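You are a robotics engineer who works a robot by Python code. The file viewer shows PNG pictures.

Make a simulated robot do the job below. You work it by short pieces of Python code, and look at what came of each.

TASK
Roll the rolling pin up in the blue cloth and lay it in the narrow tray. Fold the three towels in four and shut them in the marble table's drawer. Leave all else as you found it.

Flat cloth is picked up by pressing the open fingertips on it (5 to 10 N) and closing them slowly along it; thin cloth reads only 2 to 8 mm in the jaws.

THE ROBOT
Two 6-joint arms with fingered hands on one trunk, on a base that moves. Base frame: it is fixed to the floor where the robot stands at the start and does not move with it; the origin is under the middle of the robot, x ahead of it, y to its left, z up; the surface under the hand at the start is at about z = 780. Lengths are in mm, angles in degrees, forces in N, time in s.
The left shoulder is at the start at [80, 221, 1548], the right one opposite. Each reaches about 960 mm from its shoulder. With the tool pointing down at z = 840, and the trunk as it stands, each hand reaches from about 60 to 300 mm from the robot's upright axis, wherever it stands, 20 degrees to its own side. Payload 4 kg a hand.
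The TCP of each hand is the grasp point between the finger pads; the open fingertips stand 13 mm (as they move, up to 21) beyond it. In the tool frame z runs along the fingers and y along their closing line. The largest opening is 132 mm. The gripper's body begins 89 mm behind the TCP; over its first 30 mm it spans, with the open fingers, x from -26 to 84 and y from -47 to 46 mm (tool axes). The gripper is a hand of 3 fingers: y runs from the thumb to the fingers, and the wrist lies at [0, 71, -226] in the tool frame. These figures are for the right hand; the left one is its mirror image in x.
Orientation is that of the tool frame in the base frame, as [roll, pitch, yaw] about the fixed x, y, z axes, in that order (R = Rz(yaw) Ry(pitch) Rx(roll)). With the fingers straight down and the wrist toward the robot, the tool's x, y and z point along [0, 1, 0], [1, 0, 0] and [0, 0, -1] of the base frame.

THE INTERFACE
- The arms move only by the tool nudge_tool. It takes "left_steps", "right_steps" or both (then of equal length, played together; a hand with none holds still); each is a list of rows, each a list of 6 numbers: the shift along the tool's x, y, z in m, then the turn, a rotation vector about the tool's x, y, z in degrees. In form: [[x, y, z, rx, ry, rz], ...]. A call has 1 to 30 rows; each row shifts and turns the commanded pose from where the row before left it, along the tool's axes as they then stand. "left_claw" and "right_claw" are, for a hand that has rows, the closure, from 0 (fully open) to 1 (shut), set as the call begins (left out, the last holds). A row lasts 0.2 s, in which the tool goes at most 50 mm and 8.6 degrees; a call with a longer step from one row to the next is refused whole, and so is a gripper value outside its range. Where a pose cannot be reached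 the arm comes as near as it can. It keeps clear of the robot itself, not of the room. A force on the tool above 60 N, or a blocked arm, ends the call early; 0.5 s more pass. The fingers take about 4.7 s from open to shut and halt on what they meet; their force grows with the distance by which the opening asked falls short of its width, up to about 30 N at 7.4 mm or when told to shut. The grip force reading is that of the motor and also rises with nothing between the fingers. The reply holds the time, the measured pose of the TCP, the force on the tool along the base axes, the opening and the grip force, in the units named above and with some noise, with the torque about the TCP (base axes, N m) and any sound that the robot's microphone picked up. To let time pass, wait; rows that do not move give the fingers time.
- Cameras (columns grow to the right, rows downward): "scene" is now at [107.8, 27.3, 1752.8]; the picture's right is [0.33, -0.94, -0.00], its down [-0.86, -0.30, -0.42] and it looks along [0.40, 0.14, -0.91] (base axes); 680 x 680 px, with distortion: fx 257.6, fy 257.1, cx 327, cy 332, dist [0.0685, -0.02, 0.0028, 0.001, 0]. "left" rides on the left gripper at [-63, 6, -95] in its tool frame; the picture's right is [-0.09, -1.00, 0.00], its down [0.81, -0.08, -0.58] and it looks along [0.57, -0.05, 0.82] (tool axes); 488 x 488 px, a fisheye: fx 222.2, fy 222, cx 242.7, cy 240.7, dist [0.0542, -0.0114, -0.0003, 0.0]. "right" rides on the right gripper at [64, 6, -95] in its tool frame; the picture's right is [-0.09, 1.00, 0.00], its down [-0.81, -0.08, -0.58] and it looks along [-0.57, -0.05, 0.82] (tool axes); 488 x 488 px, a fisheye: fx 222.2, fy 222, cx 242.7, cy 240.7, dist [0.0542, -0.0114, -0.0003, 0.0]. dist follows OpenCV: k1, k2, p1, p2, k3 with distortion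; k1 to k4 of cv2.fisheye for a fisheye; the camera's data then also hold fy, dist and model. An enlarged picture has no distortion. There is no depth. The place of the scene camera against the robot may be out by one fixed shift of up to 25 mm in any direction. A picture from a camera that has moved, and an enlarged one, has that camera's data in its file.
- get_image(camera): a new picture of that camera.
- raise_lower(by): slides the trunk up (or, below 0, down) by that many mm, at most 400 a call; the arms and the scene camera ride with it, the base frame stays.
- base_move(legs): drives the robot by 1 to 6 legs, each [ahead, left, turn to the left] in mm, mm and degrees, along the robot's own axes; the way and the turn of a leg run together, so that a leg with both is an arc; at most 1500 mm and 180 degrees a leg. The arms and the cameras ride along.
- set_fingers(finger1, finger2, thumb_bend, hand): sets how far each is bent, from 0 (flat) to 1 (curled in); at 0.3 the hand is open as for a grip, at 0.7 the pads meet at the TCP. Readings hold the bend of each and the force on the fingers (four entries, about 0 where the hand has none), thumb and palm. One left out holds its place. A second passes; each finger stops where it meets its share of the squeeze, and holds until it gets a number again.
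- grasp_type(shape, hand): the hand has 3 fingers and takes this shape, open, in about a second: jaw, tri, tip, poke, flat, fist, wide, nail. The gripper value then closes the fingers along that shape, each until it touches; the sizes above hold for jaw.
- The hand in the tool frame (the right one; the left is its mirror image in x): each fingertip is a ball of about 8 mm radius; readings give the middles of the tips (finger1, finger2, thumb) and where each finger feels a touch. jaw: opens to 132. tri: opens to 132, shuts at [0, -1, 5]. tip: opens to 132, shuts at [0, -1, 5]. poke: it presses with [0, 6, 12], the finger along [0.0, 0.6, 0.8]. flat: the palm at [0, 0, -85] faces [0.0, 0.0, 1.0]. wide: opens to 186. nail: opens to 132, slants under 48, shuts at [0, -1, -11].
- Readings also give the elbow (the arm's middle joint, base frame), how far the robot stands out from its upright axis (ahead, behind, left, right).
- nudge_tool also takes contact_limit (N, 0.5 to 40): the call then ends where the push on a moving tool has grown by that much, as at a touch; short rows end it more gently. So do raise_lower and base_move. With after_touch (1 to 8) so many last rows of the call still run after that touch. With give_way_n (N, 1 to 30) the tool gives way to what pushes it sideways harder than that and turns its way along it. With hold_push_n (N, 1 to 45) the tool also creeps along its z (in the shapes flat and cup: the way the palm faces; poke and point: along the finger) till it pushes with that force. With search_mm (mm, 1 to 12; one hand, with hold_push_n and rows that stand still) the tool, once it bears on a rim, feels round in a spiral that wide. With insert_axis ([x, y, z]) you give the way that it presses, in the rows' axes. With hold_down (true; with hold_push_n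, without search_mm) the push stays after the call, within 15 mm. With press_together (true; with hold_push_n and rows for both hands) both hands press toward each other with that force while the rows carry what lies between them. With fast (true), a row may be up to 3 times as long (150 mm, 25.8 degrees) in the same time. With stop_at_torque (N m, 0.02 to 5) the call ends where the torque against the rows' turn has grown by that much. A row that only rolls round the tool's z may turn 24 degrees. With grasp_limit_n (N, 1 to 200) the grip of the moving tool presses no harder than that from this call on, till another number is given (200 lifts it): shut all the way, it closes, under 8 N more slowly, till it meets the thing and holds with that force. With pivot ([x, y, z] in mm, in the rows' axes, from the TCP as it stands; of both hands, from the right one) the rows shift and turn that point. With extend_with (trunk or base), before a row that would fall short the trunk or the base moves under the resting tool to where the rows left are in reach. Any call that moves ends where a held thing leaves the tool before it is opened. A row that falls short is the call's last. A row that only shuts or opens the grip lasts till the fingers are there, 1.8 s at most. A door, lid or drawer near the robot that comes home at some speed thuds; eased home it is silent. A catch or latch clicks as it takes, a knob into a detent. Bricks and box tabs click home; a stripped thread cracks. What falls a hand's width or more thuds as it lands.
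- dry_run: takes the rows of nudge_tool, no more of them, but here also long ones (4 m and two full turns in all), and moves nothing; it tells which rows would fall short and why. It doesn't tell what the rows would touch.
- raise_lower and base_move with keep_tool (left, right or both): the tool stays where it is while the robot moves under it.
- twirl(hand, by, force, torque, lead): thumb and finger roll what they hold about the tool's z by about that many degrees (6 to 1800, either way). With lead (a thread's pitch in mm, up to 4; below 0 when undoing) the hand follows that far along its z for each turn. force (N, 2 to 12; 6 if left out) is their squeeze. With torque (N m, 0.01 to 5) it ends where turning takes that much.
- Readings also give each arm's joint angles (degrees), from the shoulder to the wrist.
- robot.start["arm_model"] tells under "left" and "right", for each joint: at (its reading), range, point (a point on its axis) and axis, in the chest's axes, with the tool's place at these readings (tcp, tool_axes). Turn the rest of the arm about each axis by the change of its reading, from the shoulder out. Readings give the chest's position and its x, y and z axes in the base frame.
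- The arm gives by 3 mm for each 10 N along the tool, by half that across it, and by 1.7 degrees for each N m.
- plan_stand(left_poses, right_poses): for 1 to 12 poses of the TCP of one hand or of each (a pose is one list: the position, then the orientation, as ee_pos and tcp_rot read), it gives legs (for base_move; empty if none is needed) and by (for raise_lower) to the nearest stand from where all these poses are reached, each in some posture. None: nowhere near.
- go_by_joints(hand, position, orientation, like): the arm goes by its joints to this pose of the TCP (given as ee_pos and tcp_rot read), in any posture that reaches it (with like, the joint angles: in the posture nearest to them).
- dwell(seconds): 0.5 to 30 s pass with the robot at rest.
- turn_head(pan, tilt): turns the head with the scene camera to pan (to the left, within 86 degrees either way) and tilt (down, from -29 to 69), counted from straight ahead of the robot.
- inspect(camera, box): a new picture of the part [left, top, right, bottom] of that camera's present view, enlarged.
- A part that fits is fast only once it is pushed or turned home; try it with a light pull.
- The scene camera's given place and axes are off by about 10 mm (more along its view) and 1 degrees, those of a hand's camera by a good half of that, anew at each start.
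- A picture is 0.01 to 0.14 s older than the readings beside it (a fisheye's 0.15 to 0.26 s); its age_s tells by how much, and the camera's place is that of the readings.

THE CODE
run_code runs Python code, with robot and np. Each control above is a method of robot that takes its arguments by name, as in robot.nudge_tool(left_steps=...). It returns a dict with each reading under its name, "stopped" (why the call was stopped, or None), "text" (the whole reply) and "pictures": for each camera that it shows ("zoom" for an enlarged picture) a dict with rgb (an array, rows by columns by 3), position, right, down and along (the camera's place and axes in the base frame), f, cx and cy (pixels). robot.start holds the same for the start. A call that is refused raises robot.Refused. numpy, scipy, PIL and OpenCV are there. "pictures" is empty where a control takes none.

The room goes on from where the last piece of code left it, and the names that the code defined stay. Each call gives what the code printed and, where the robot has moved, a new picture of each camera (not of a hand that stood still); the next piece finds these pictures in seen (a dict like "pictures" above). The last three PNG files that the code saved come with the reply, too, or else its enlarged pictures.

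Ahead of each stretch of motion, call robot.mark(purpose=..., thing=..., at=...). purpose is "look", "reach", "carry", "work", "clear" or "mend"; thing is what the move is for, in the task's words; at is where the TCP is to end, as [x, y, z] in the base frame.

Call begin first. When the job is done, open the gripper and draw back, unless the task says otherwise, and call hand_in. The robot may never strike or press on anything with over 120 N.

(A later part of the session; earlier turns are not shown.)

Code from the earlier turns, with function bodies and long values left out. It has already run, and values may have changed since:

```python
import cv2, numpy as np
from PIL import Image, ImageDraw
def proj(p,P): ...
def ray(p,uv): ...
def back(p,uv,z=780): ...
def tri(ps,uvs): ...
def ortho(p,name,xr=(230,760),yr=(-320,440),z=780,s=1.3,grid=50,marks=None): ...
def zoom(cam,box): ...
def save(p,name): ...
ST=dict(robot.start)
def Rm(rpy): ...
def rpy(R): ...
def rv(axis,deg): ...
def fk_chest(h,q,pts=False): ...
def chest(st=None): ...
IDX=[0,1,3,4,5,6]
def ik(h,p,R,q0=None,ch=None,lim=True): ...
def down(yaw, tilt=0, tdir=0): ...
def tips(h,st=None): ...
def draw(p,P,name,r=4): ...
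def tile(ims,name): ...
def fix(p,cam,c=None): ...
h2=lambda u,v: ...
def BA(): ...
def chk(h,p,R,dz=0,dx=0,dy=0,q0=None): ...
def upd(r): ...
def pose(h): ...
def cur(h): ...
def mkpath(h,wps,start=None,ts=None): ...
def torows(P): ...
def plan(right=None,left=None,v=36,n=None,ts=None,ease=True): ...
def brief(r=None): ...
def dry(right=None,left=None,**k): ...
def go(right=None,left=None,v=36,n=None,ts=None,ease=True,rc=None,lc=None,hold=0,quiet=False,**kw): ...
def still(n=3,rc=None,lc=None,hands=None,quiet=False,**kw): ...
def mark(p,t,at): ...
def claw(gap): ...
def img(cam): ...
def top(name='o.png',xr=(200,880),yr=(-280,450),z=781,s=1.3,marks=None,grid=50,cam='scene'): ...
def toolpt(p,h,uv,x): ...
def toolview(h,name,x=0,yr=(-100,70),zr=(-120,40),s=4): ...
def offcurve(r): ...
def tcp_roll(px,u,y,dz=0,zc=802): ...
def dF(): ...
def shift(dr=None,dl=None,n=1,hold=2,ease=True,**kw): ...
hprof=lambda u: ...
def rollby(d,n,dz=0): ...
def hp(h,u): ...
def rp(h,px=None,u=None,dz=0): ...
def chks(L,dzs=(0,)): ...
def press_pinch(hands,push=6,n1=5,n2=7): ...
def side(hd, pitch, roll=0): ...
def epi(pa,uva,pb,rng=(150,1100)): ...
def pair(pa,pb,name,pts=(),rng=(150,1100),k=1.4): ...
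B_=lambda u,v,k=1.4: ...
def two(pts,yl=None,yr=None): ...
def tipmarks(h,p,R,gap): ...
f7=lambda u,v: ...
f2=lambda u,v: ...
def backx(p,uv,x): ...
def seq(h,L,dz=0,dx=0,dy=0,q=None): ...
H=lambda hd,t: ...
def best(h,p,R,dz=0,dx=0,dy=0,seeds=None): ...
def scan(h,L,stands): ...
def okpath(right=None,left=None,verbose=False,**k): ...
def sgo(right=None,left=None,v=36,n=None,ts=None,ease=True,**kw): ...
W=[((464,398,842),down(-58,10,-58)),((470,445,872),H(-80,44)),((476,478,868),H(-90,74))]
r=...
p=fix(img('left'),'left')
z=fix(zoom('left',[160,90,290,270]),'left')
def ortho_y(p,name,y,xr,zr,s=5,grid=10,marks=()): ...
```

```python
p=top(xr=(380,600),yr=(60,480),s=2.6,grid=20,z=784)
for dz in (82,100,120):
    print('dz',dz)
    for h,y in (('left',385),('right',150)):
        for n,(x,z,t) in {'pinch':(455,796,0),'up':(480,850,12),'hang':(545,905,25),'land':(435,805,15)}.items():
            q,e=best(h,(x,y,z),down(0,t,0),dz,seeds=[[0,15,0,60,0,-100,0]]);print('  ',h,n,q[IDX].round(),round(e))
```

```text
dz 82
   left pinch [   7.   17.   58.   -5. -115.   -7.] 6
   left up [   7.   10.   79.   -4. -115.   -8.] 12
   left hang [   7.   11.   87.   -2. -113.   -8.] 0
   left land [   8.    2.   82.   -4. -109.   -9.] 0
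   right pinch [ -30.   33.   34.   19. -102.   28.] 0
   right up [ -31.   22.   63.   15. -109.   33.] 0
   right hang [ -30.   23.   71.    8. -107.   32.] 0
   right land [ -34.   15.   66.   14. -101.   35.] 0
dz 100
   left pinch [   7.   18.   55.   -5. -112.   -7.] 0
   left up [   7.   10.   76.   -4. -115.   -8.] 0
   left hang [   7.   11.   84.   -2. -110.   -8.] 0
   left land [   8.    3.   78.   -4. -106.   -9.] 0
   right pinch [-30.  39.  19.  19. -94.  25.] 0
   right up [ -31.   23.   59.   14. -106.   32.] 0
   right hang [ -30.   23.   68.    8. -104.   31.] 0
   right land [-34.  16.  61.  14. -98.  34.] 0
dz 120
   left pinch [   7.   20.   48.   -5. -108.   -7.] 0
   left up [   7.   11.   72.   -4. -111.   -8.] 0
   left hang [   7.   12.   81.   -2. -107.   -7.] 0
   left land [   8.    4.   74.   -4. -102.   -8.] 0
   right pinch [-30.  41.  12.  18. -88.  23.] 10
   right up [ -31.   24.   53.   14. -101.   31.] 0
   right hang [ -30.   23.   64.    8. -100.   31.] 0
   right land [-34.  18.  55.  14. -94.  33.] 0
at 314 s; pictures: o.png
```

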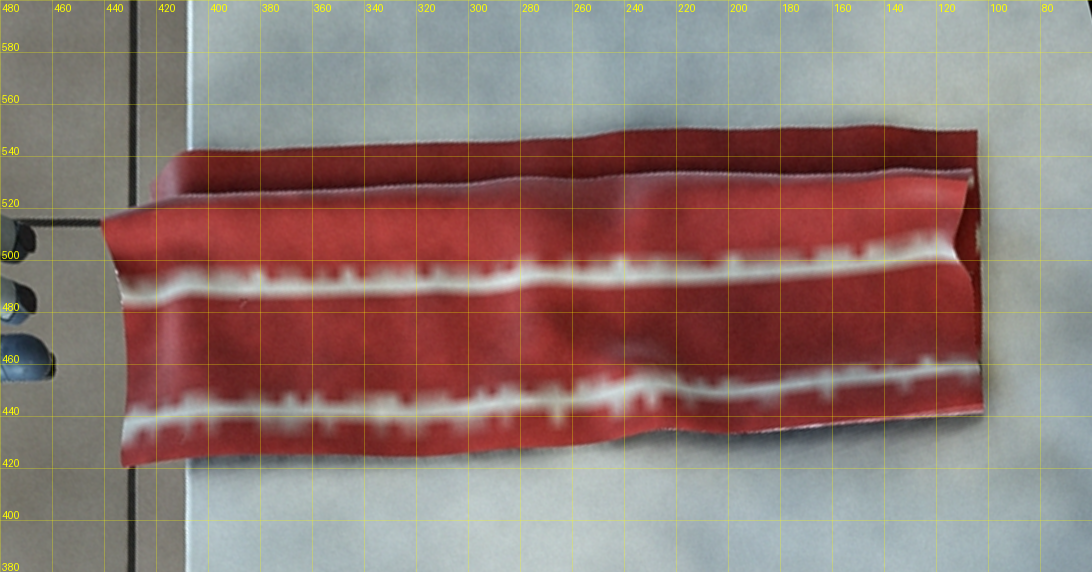

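```python
mark('mend','red towel',(454,386,797))
r=upd(robot.raise_lower(by=97))
WL=[((468,440,872),H(-65,40)),((458,398,840),down(-20,14,-10)),((454,386,815),down(2,4,0)),((454,386,803),down(3))]
WR=[((440,-20,935),down(-15,32,0)),((463,125,845),down(0,10,0)),((468,148,815),down(3,3,0)),((468,148,803),down(3))]
r=sgo(left=WL,right=WR,lc=claw(28),rc=claw(28))
for h in('left','right'): print(tips(h).round(1))
pl=fix(img('left'),'left');pr=fix(img('right'),'right')
a=ortho(pl,'a.png',xr=(400,560),yr=(300,460),z=784,s=4,grid=20,marks=[tuple(t[:2]) for t in tips('left')])
a=ortho(pr,'b.png',xr=(400,560),yr=(80,240),z=784,s=4,grid=20,marks=[tuple(t[:2]) for t in tips('right')])
tile([Image.open('a.png'),Image.open('b.png')],'h.png');import os;os.remove('a.png');os.remove('b.png')
```

```text
21 rows: left hand would fall short: row 20 (row 20: joint 5 at its end (1 is at the shoulder); short by 8.0 mm and 4.0 degrees; another posture of the arm reaches the last pose; with extend_with the robot looks for a place from which the rows are in reach)
left fingertips at the last pose, as now bent (base frame): [[491.0, 375.0, 799.0], [489.0, 399.0, 799.0], [416.0, 383.0, 800.0]]
right fingertips at the last pose, as now bent (base frame): [[490.0, 161.0, 799.0], [491.0, 137.0, 799.0], [442.0, 146.0, 800.0]]
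NOT RUN
[[465.2 462.7 916.4]
 [488.7 462.3 915.7]
 [476.5 484.9 844.3]]
[[ 427.  -179.5 1015.3]
 [ 419.  -200.8 1006.4]
 [ 393.2 -166.   982.6]]
at 316 s; pictures: scene, right, left, h.png
```

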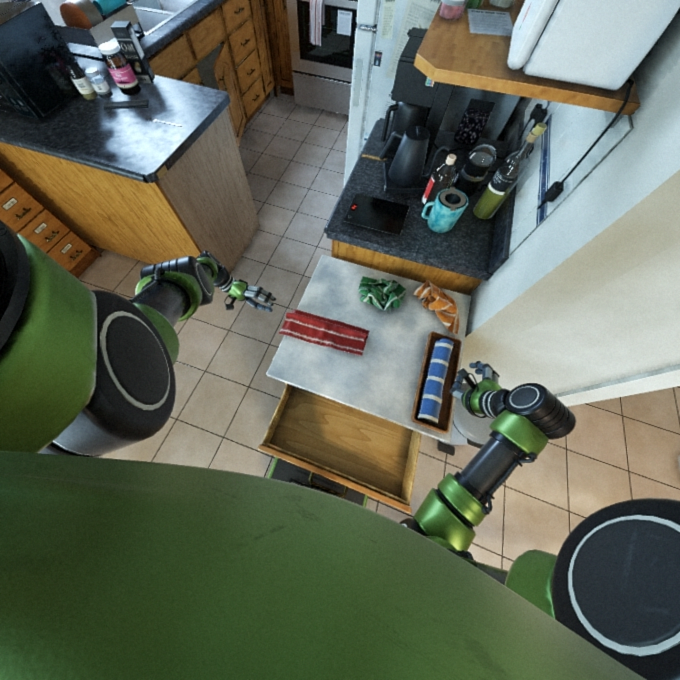

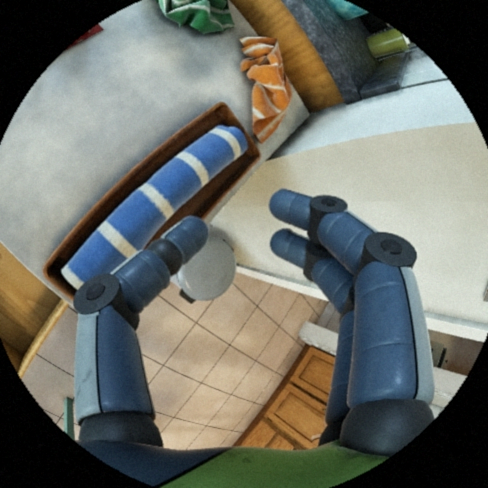

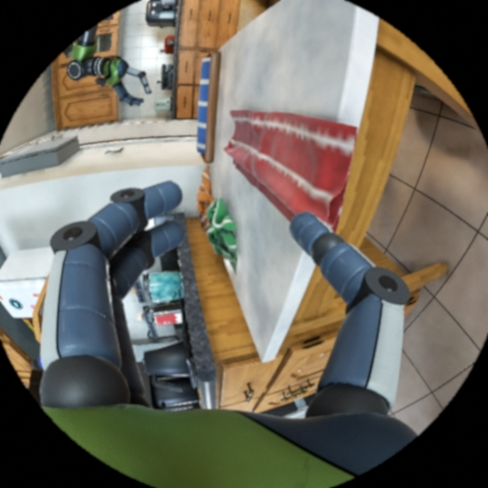

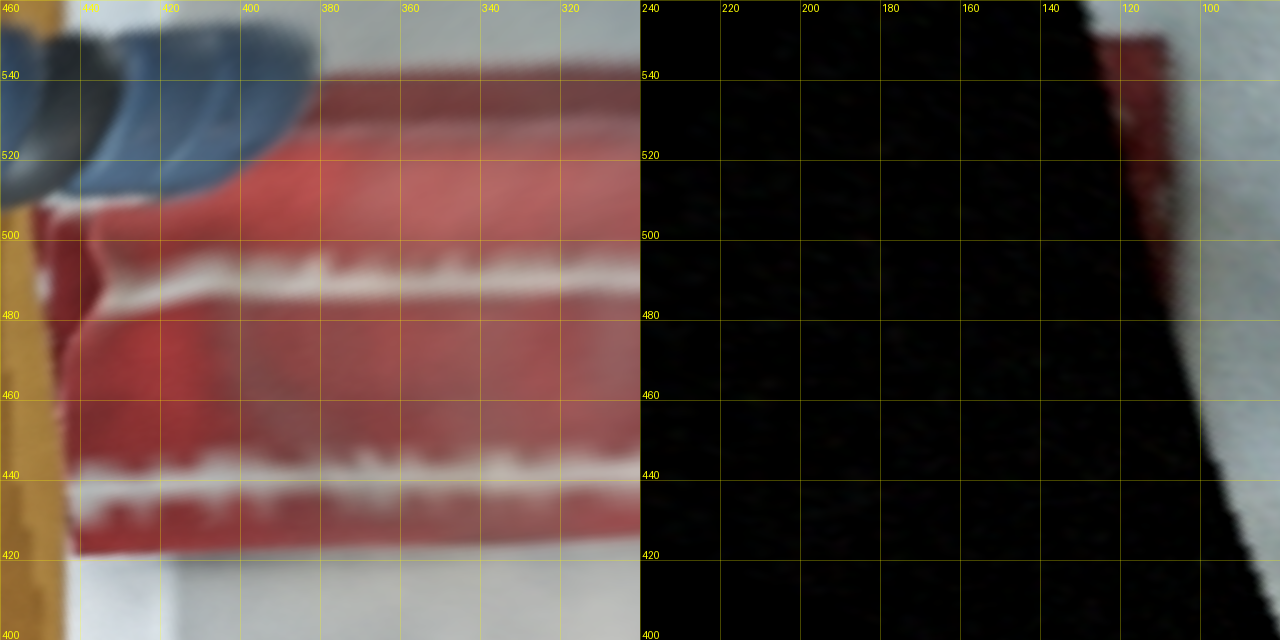

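```python
WL=[((468,440,872),H(-65,40)),((458,398,838),down(-20,16,-10)),((454,387,812),down(0,7,0)),((454,386,799.5),down(2,1.5,0))]
WR=[((440,-20,935),down(-15,32,0)),((463,125,845),down(0,10,0)),((468,148,815),down(3,3,0)),((468,148,801),down(3))]
r=sgo(left=WL,right=WR,lc=claw(28),rc=claw(28))
def handviews(xr,yl,yr,z=784,s=4):
    ims=[]
    for h,yy in(('left',yl),('right',yr)):
        p=fix(img(h),h);ortho(p,'t.png',xr=xr,yr=yy,z=z,s=s,grid=20,marks=[tuple(t[:2]) for t in tips(h)]);ims.append(Image.open('t.png').copy())
    os.remove('t.png');tile(ims,'h.png')
if r:
    for h in('left','right'): print(tips(h).round(1))
    handviews((400,560),(300,460),(80,240))
```

```text
R [467.7, 147.1, 801.6] [179.6, 0.0, 93.2] F [-0.4, -0.2, 0.3] gap 28.0 ff 0.1 q [-29, 37, 24, 16, -98, 23]
L [454.1, 385.3, 800.2] [178.5, 0.0, 91.9] F [-0.2, -0.5, 0.7] gap 26.9 ff 0.0 q [7, 15, 61, -4, -114, -6]
t 321.5 base [-15.4, 105.7, -0.0] chest z 1501.0 ["left joints allow a turn about the tool's z of: [170.0, -180.0]", "right joints allow a turn about the tool's z of: [140.0, -10.0]"]
[[477.  374.1 794.4]
 [475.8 398.6 795.7]
 [431.9 384.5 795.8]]
[[489.  160.9 796.4]
 [490.1 136.2 796.8]
 [444.5 145.  797.4]]
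at 322 s; pictures: scene, right, left, h.png
```

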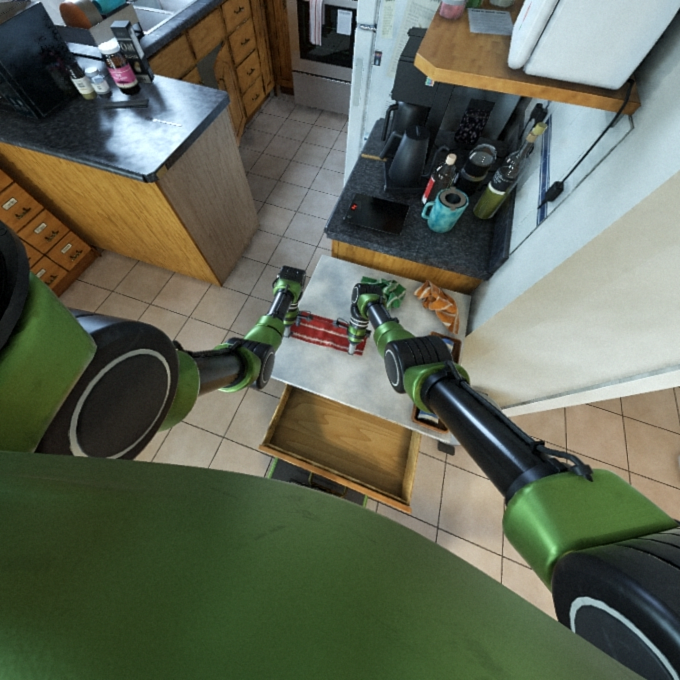

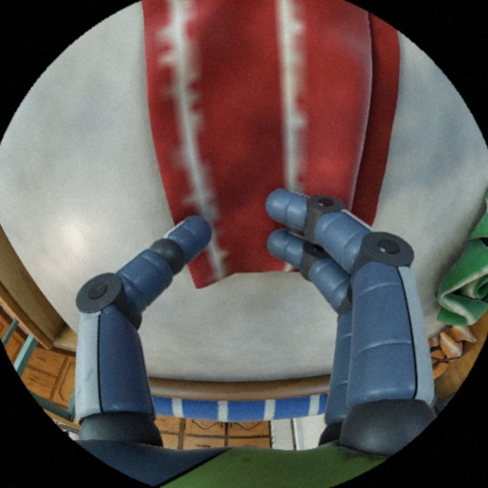

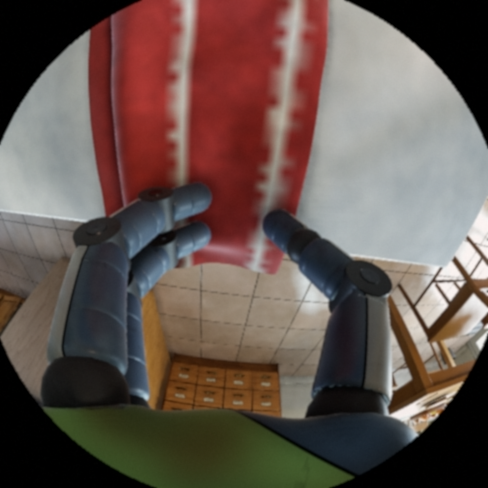

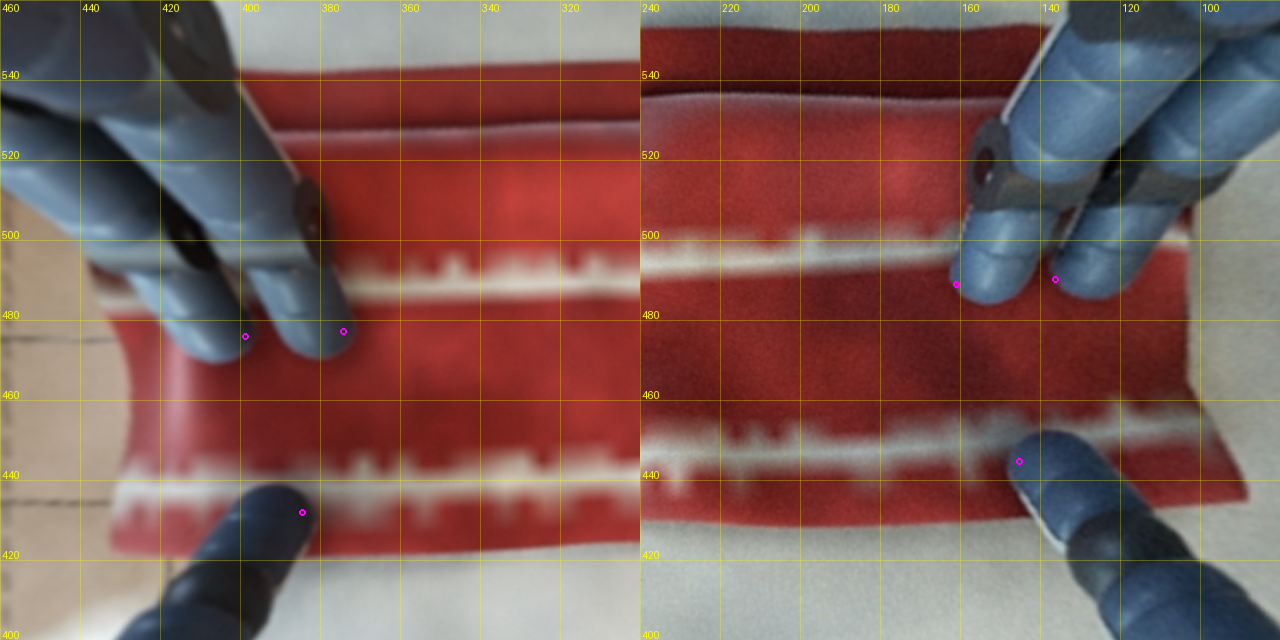

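```python
shift(dl=(-3,0,-3),dr=(-3,0,-4),n=1,hold=0)
still(5,hands=['left','right'],hold_push_n=6,quiet=True)
for h in ('left','right'): print(h,tips(h).round(1).tolist(),ST[h+'_wrist_force'])
r=still(7,rc=1,lc=1,hold_push_n=6,grasp_limit_n=12)
for h in ('left','right'): print(h,ST[h+'_fingertips'])
tile([Image.fromarray(zoom(h,[130,110,350,330])['rgb']) for h in('left','right')],'h.png')
```

```text
left [[473.6, 373.6, 790.2], [472.4, 398.1, 791.5], [428.8, 385.3, 791.4]] [-0.2, -0.3, 7.9]
right [[486.0, 161.2, 790.5], [487.1, 136.5, 790.9], [441.5, 145.3, 791.5]] [-0.3, 1.0, 3.9]
R [464.9, 147.5, 796.0] [179.9, 0.1, 93.1] F [0.2, 1.1, 5.3] gap 0.0 ff 12.2 q [-29, 42, 13, 16, -92, 21]
L [450.9, 384.6, 796.5] [178.6, 0.0, 91.9] F [-0.5, -0.8, 5.5] gap 0.0 ff 12.4 q [7, 15, 60, -4, -114, -6]
t 327.4 base [-15.4, 105.7, -0.0] chest z 1501.0 ["left joints allow a turn about the tool's z of: [170.0, -180.0]", "right joints allow a turn about the tool's z of: [140.0, 0.0]"]
left [[-12.5, 5.9, 6.1], [12.2, 4.2, 6.1], [-1.1, -10.5, 4.7]]
right [[12.4, 2.5, 4.6], [-12.0, 2.5, 4.0], [0.0, -12.6, 4.1]]
at 327 s; pictures: scene, right, left, h.png
```

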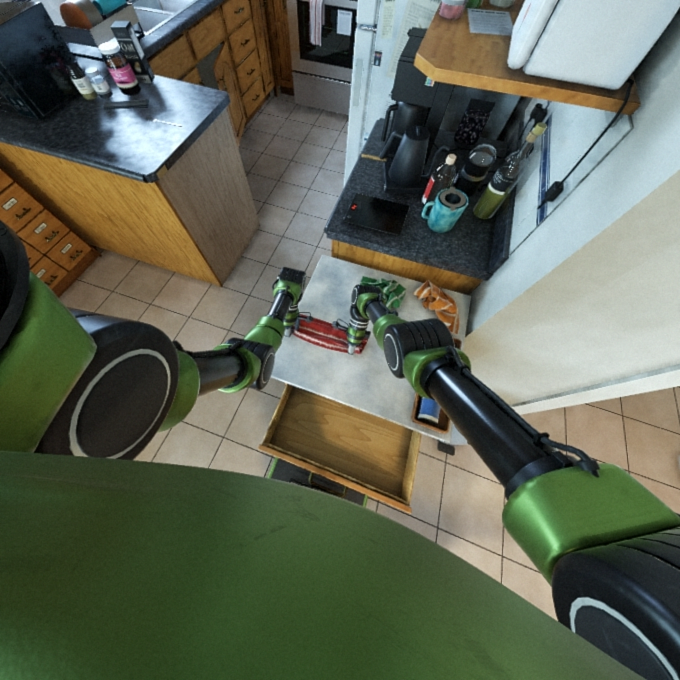

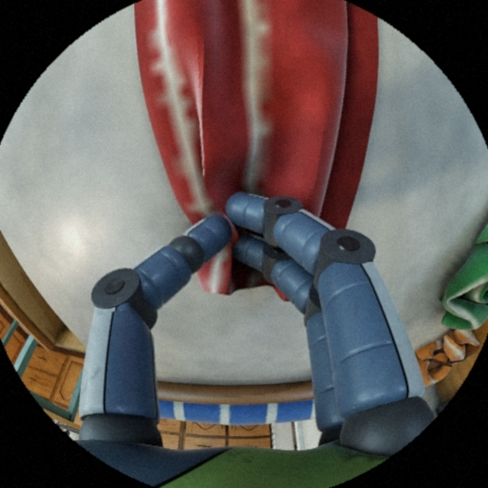

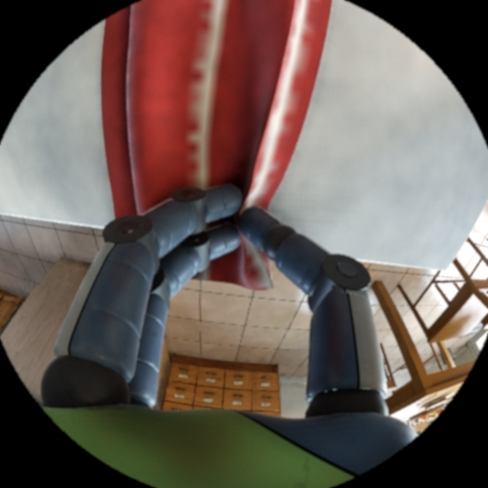

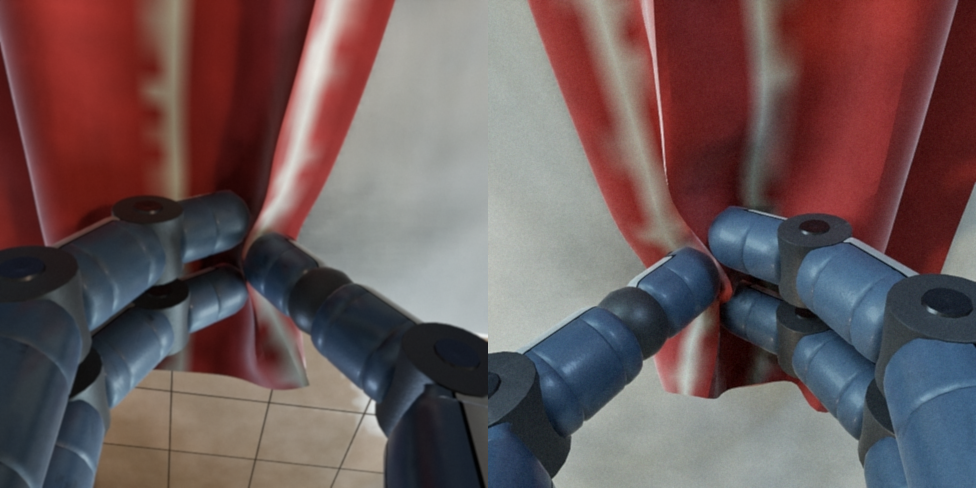

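```python
def both(pts,pl0,pr0,yaw=3):
    # pts: (dx,z,tilt) relative to xy anchors
    return dict(left=[((pl0[0]+dx,pl0[1],z),down(yaw,t,yaw)) for dx,z,t in pts],right=[((pr0[0]+dx,pr0[1],z),down(yaw,t,yaw)) for dx,z,t in pts])
PL0=(451,385);PR0=(465,147.5)
mark('mend','red towel',(505,385,895))
r=sgo(**both([(4,815,7),(22,855,17),(52,893,25)],PL0,PR0),v=16)
for h in ('left','right'): print(h,ST[h+'_fingertips'])
tile([Image.fromarray(zoom(h,[60,20,420,380])['rgb']) for h in('left','right')],'h.png')
z=zoom('scene',[270,280,390,400]);save(z,'z.png')
```

```text
R [515.0, 146.5, 891.8] [155.1, -0.2, 93.1] F [0.5, -0.6, 1.4] gap 0.0 ff 11.7 q [-32, 17, 74, 8, -105, 29]
L [503.2, 385.2, 890.6] [154.9, -0.1, 93.0] F [0.0, -0.8, 0.2] gap 0.0 ff 11.7 q [8, 4, 92, -1, -110, -5]
t 330.2 base [-15.4, 105.7, -0.0] chest z 1501.1 ["left joints allow a turn about the tool's z of: [160.0, -170.0]", "right joints allow a turn about the tool's z of: [140.0, -210.0]"]
left [[-12.5, 5.9, 6.1], [12.2, 4.2, 6.1], [-0.2, -8.2, 3.6]]
right [[12.4, 2.5, 4.6], [-11.8, 0.4, 5.7], [0.0, -12.6, 4.1]]
at 331 s; pictures: scene, right, left, h.png, z.png
```

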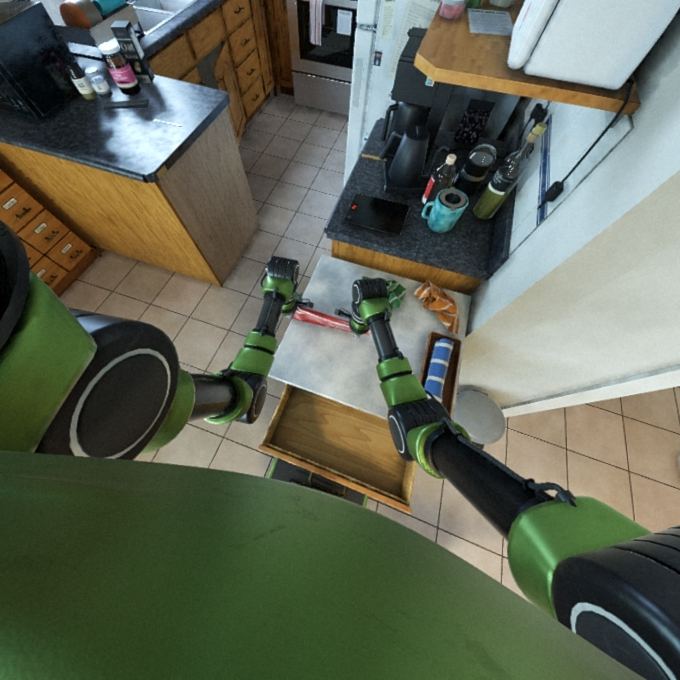

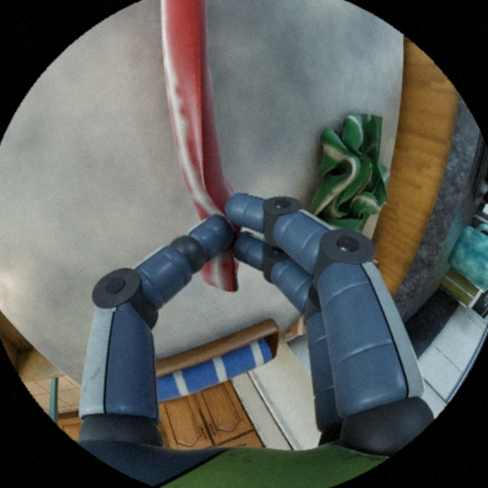

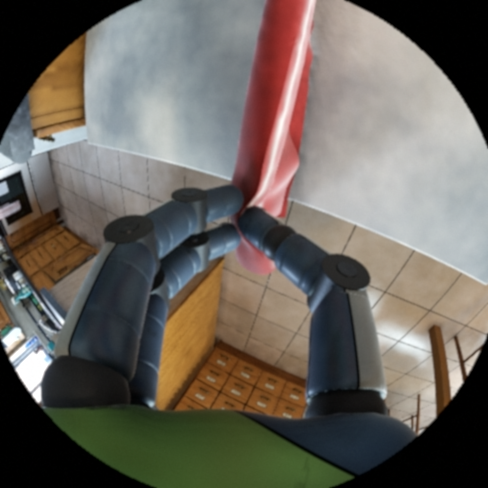

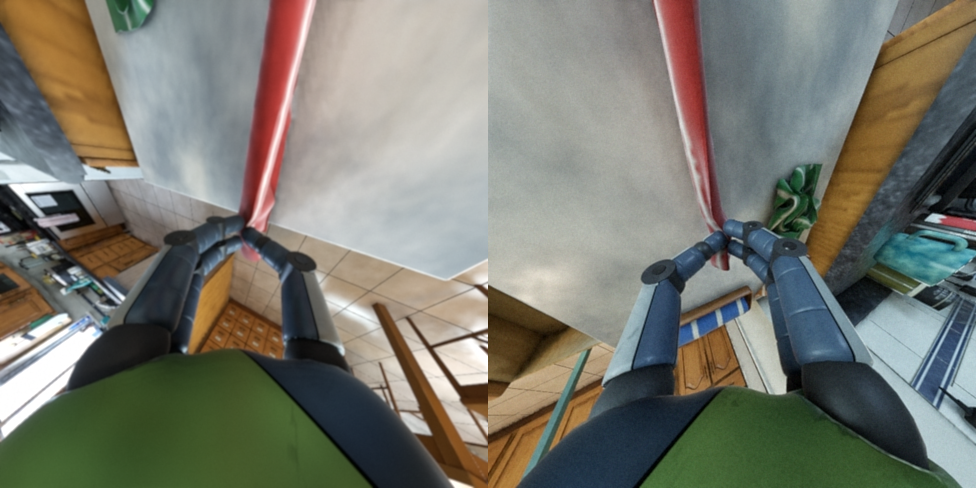

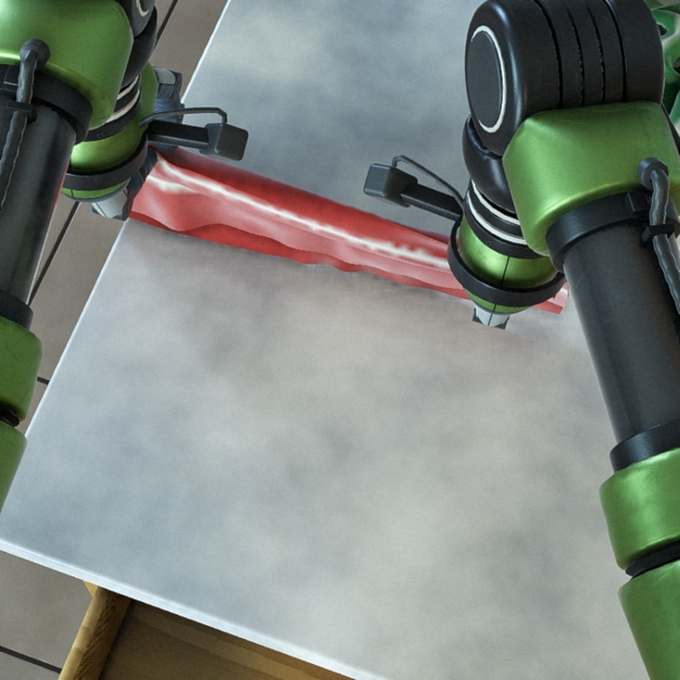

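```python
r=sgo(**both([(68,903,27),(52,892,24),(30,866,17),(12,846,12)],PL0,PR0),v=9)
tile([Image.fromarray(img(h)['rgb']).resize((800,800),Image.LANCZOS) for h in('left','right')],'h.png')
z=zoom('scene',[270,280,390,400]);save(z,'z.png')
```

```text
R [477.8, 147.3, 846.1] [167.8, -0.1, 92.9] F [0.3, -0.1, 0.4] gap 0.0 ff 11.6 q [-31, 21, 61, 13, -107, 29]
L [463.0, 384.7, 844.4] [167.7, 0.2, 93.2] F [0.0, -0.5, 0.8] gap 0.0 ff 11.6 q [8, 7, 81, -2, -115, -5]
t 334.1 base [-15.4, 105.7, -0.0] chest z 1501.1 ["left joints allow a turn about the tool's z of: [170.0, 0.0]", "right joints allow a turn about the tool's z of: [140.0, -210.0]"]
at 334 s; pictures: scene, right, left, h.png, z.png
```

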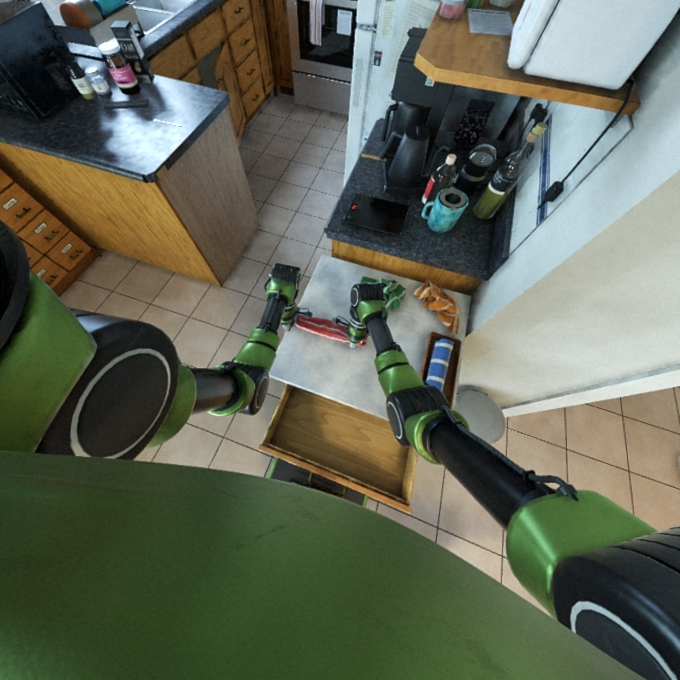

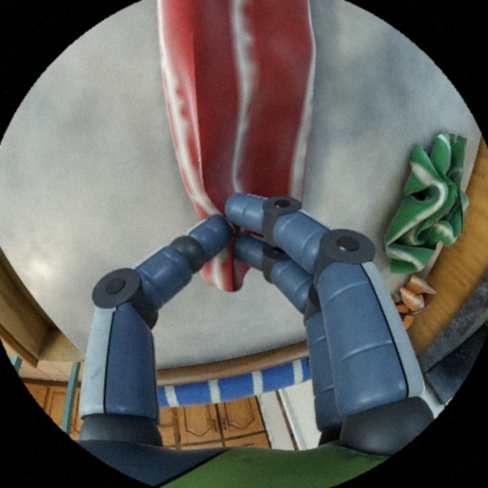

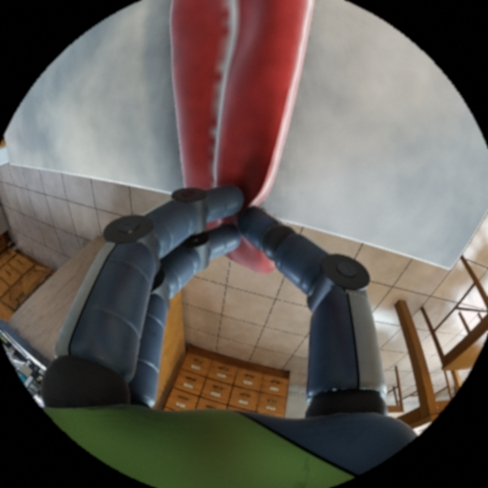

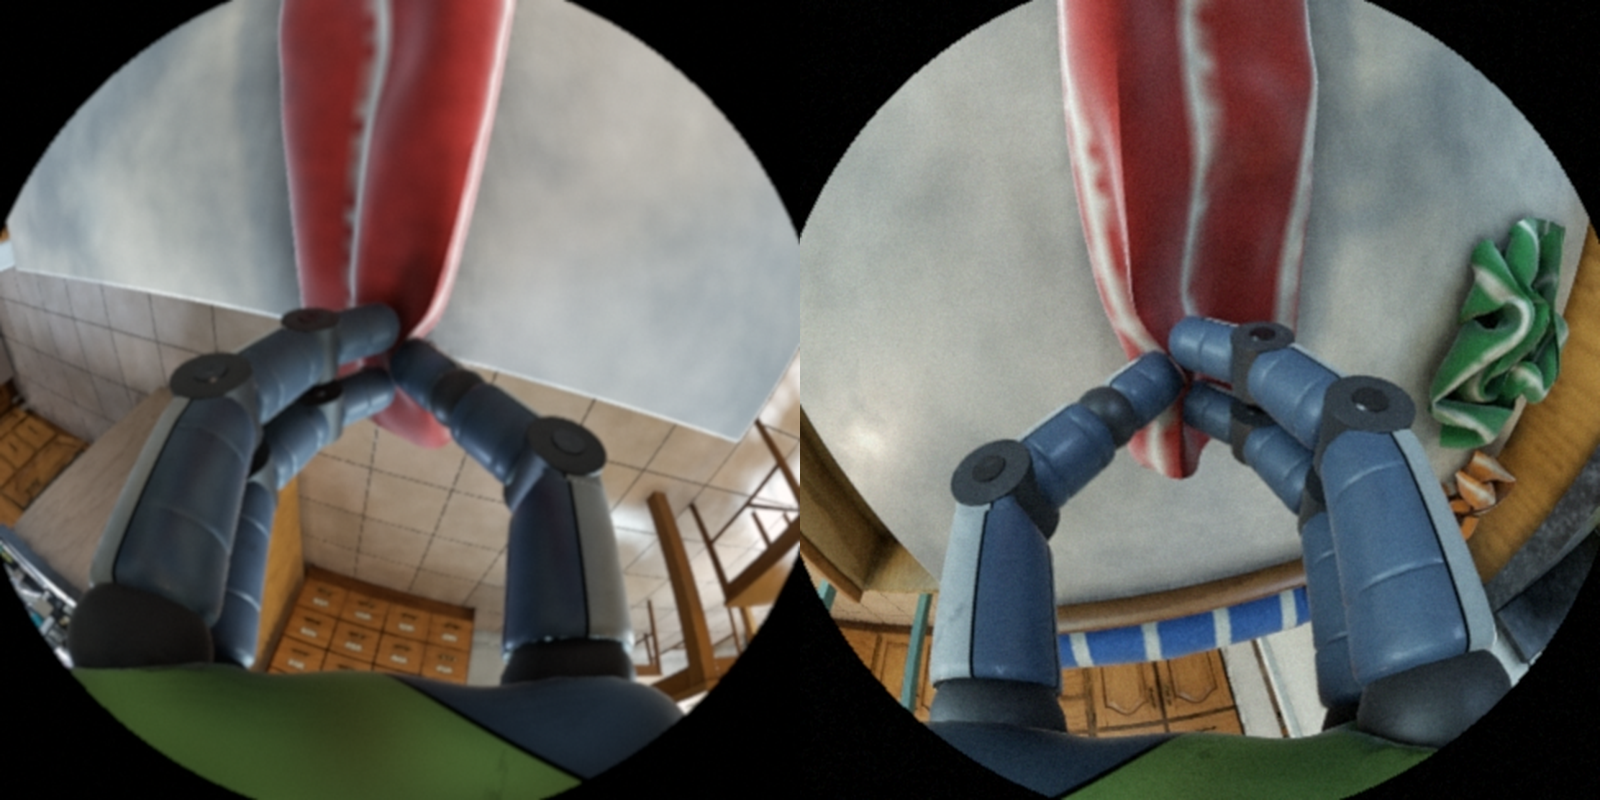

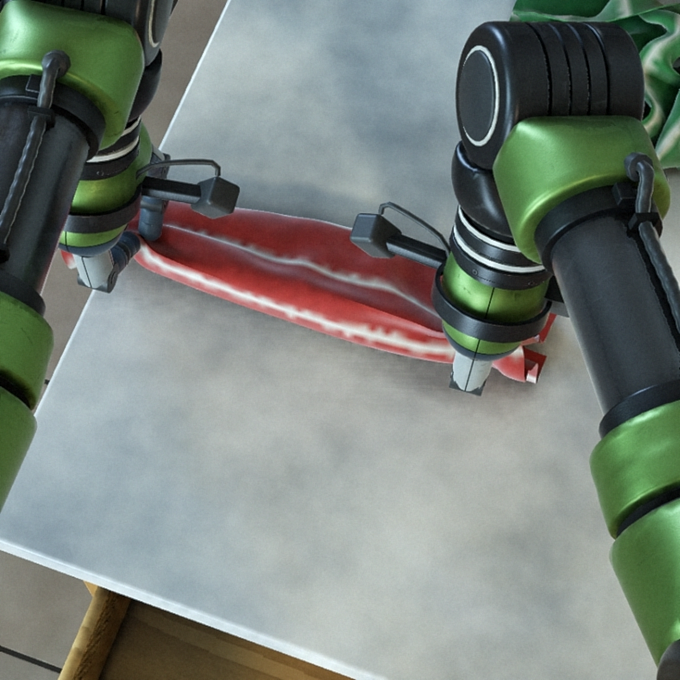

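```python
z1=zoom('scene',[340,320,385,365]);z2=zoom('scene',[270,295,315,340])
tile([Image.fromarray(z1['rgb']),Image.fromarray(z2['rgb'])],'z.png')
tile([Image.fromarray(zoom('left',[130,0,340,210])['rgb']),Image.fromarray(zoom('right',[140,0,350,210])['rgb']),Image.fromarray(zoom('right',[170,170,330,330])['rgb'])],'h.png')
```

```text
at 334 s; pictures: z.png, h.png
```

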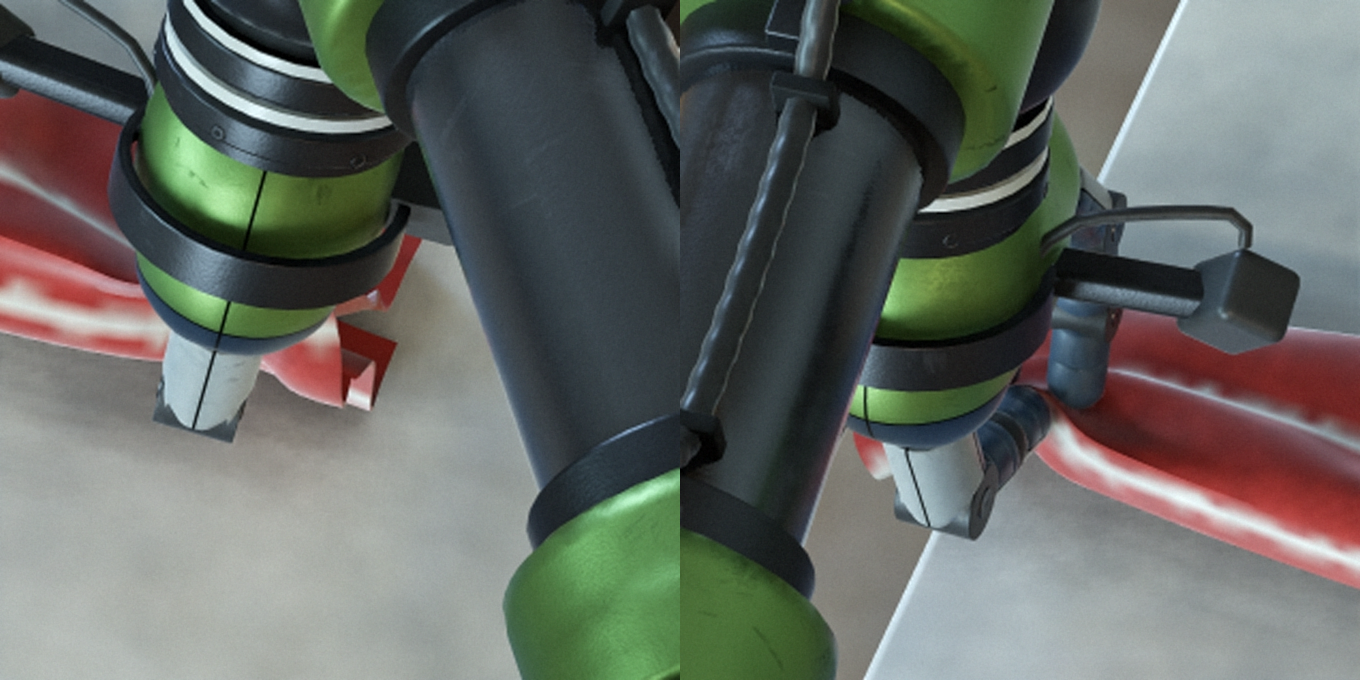

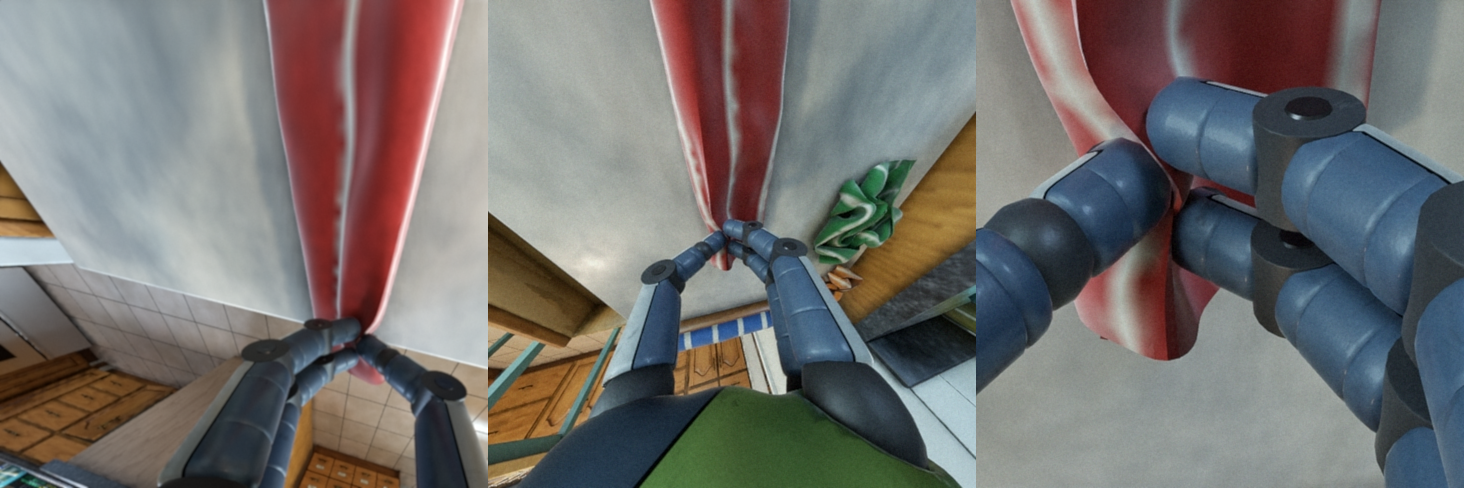

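```python
z1f=fix(z1,'scene')
for uv in [(395,345),(370,410),(385,305),(418,238),(340,320)]:
    print(uv,[back(z1f,[uv],z)[0].round(0).tolist() for z in (782,800,830)])
ps=fix(zoom('scene',[295,295,365,365]),'scene');pr=fix(img('right'),'right');pl=fix(img('left'),'left')
# cross-section at a y plane: intersect rays of a boundary seen in scene and right cam
def xz_line(p,uvs,y):
    out=[]
    o=np.array(p['position'])
    D=ray(p,uvs)
    return o,D
ims=[]
for p,n in((ps,'s'),(pr,'r'),(pl,'l')):
    ortho(p,'t.png',xr=(430,570),yr=(180,380),z=800,s=3,grid=20);ims.append(Image.open('t.png').copy());print(n,np.round(p['position']))
os.remove('t.png');tile(ims,'h.png')
```

```text
(395, 345) [[497.0, 101.0, 782.0], [489.0, 102.0, 800.0], [476.0, 103.0, 830.0]]
(370, 410) [[477.0, 103.0, 782.0], [469.0, 103.0, 800.0], [457.0, 104.0, 830.0]]
(385, 305) [[507.0, 107.0, 782.0], [499.0, 108.0, 800.0], [486.0, 108.0, 830.0]]
(418, 238) [[530.0, 104.0, 782.0], [521.0, 105.0, 800.0], [507.0, 105.0, 830.0]]
(340, 320) [[499.0, 118.0, 782.0], [491.0, 118.0, 800.0], [478.0, 118.0, 830.0]]
s [  99.  122. 1700.]
r [464. 206. 938.]
l [448. 325. 941.]
at 334 s; pictures: h.png
```

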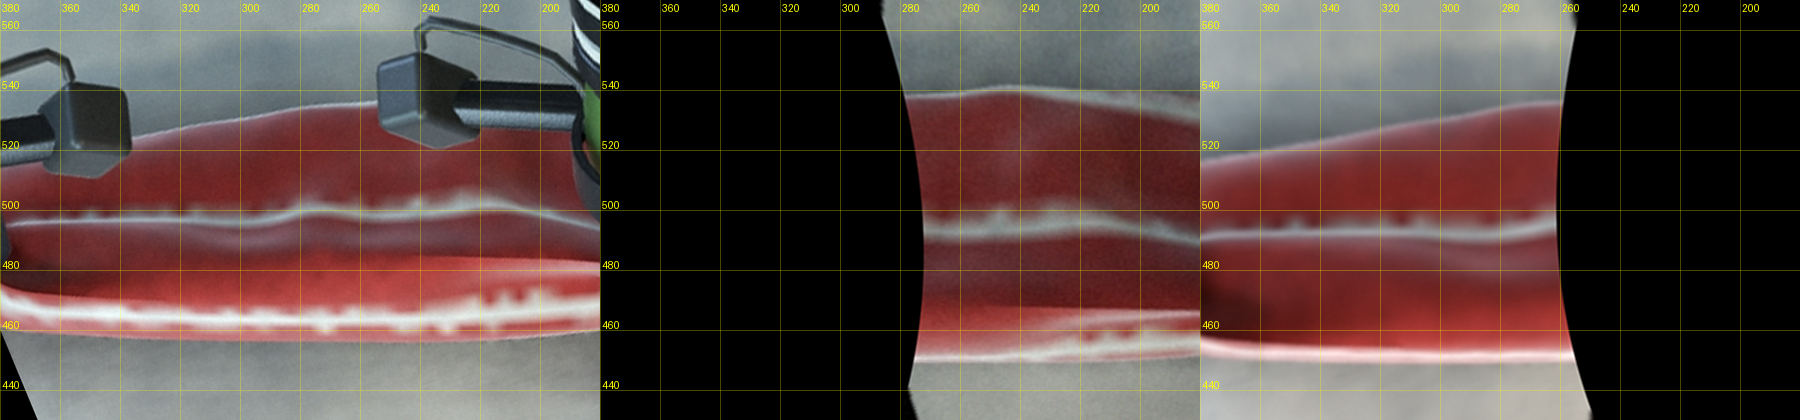

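```python
mark('mend','red towel',(385,385,938))
r=sgo(**both([(10,885,25),(-15,928,36),(-66,938,43)],PL0,PR0),v=18)
z=zoom('scene',[265,295,385,415]);save(z,'z.png')
tile([Image.fromarray(img(h)['rgb']).resize((800,800),Image.LANCZOS) for h in('left','right')],'h.png')
```

```text
R [398.9, 147.3, 937.9] [137.3, 0.2, 93.1] F [0.5, -1.1, 1.8] gap 0.0 ff 12.2 q [-48, -5, 106, -2, -99, 44]
L [385.3, 385.2, 940.8] [137.4, -0.4, 92.8] F [1.2, -1.5, 1.3] gap 0.0 ff 12.1 q [13, -24, 122, 0, -96, -10]
t 337.7 base [-15.4, 105.7, -0.0] chest z 1501.1 ["left joints allow a turn about the tool's z of: [150.0, -10.0]", "right joints allow a turn about the tool's z of: [110.0, -220.0]"]
at 338 s; pictures: scene, right, left, z.png, h.png
```

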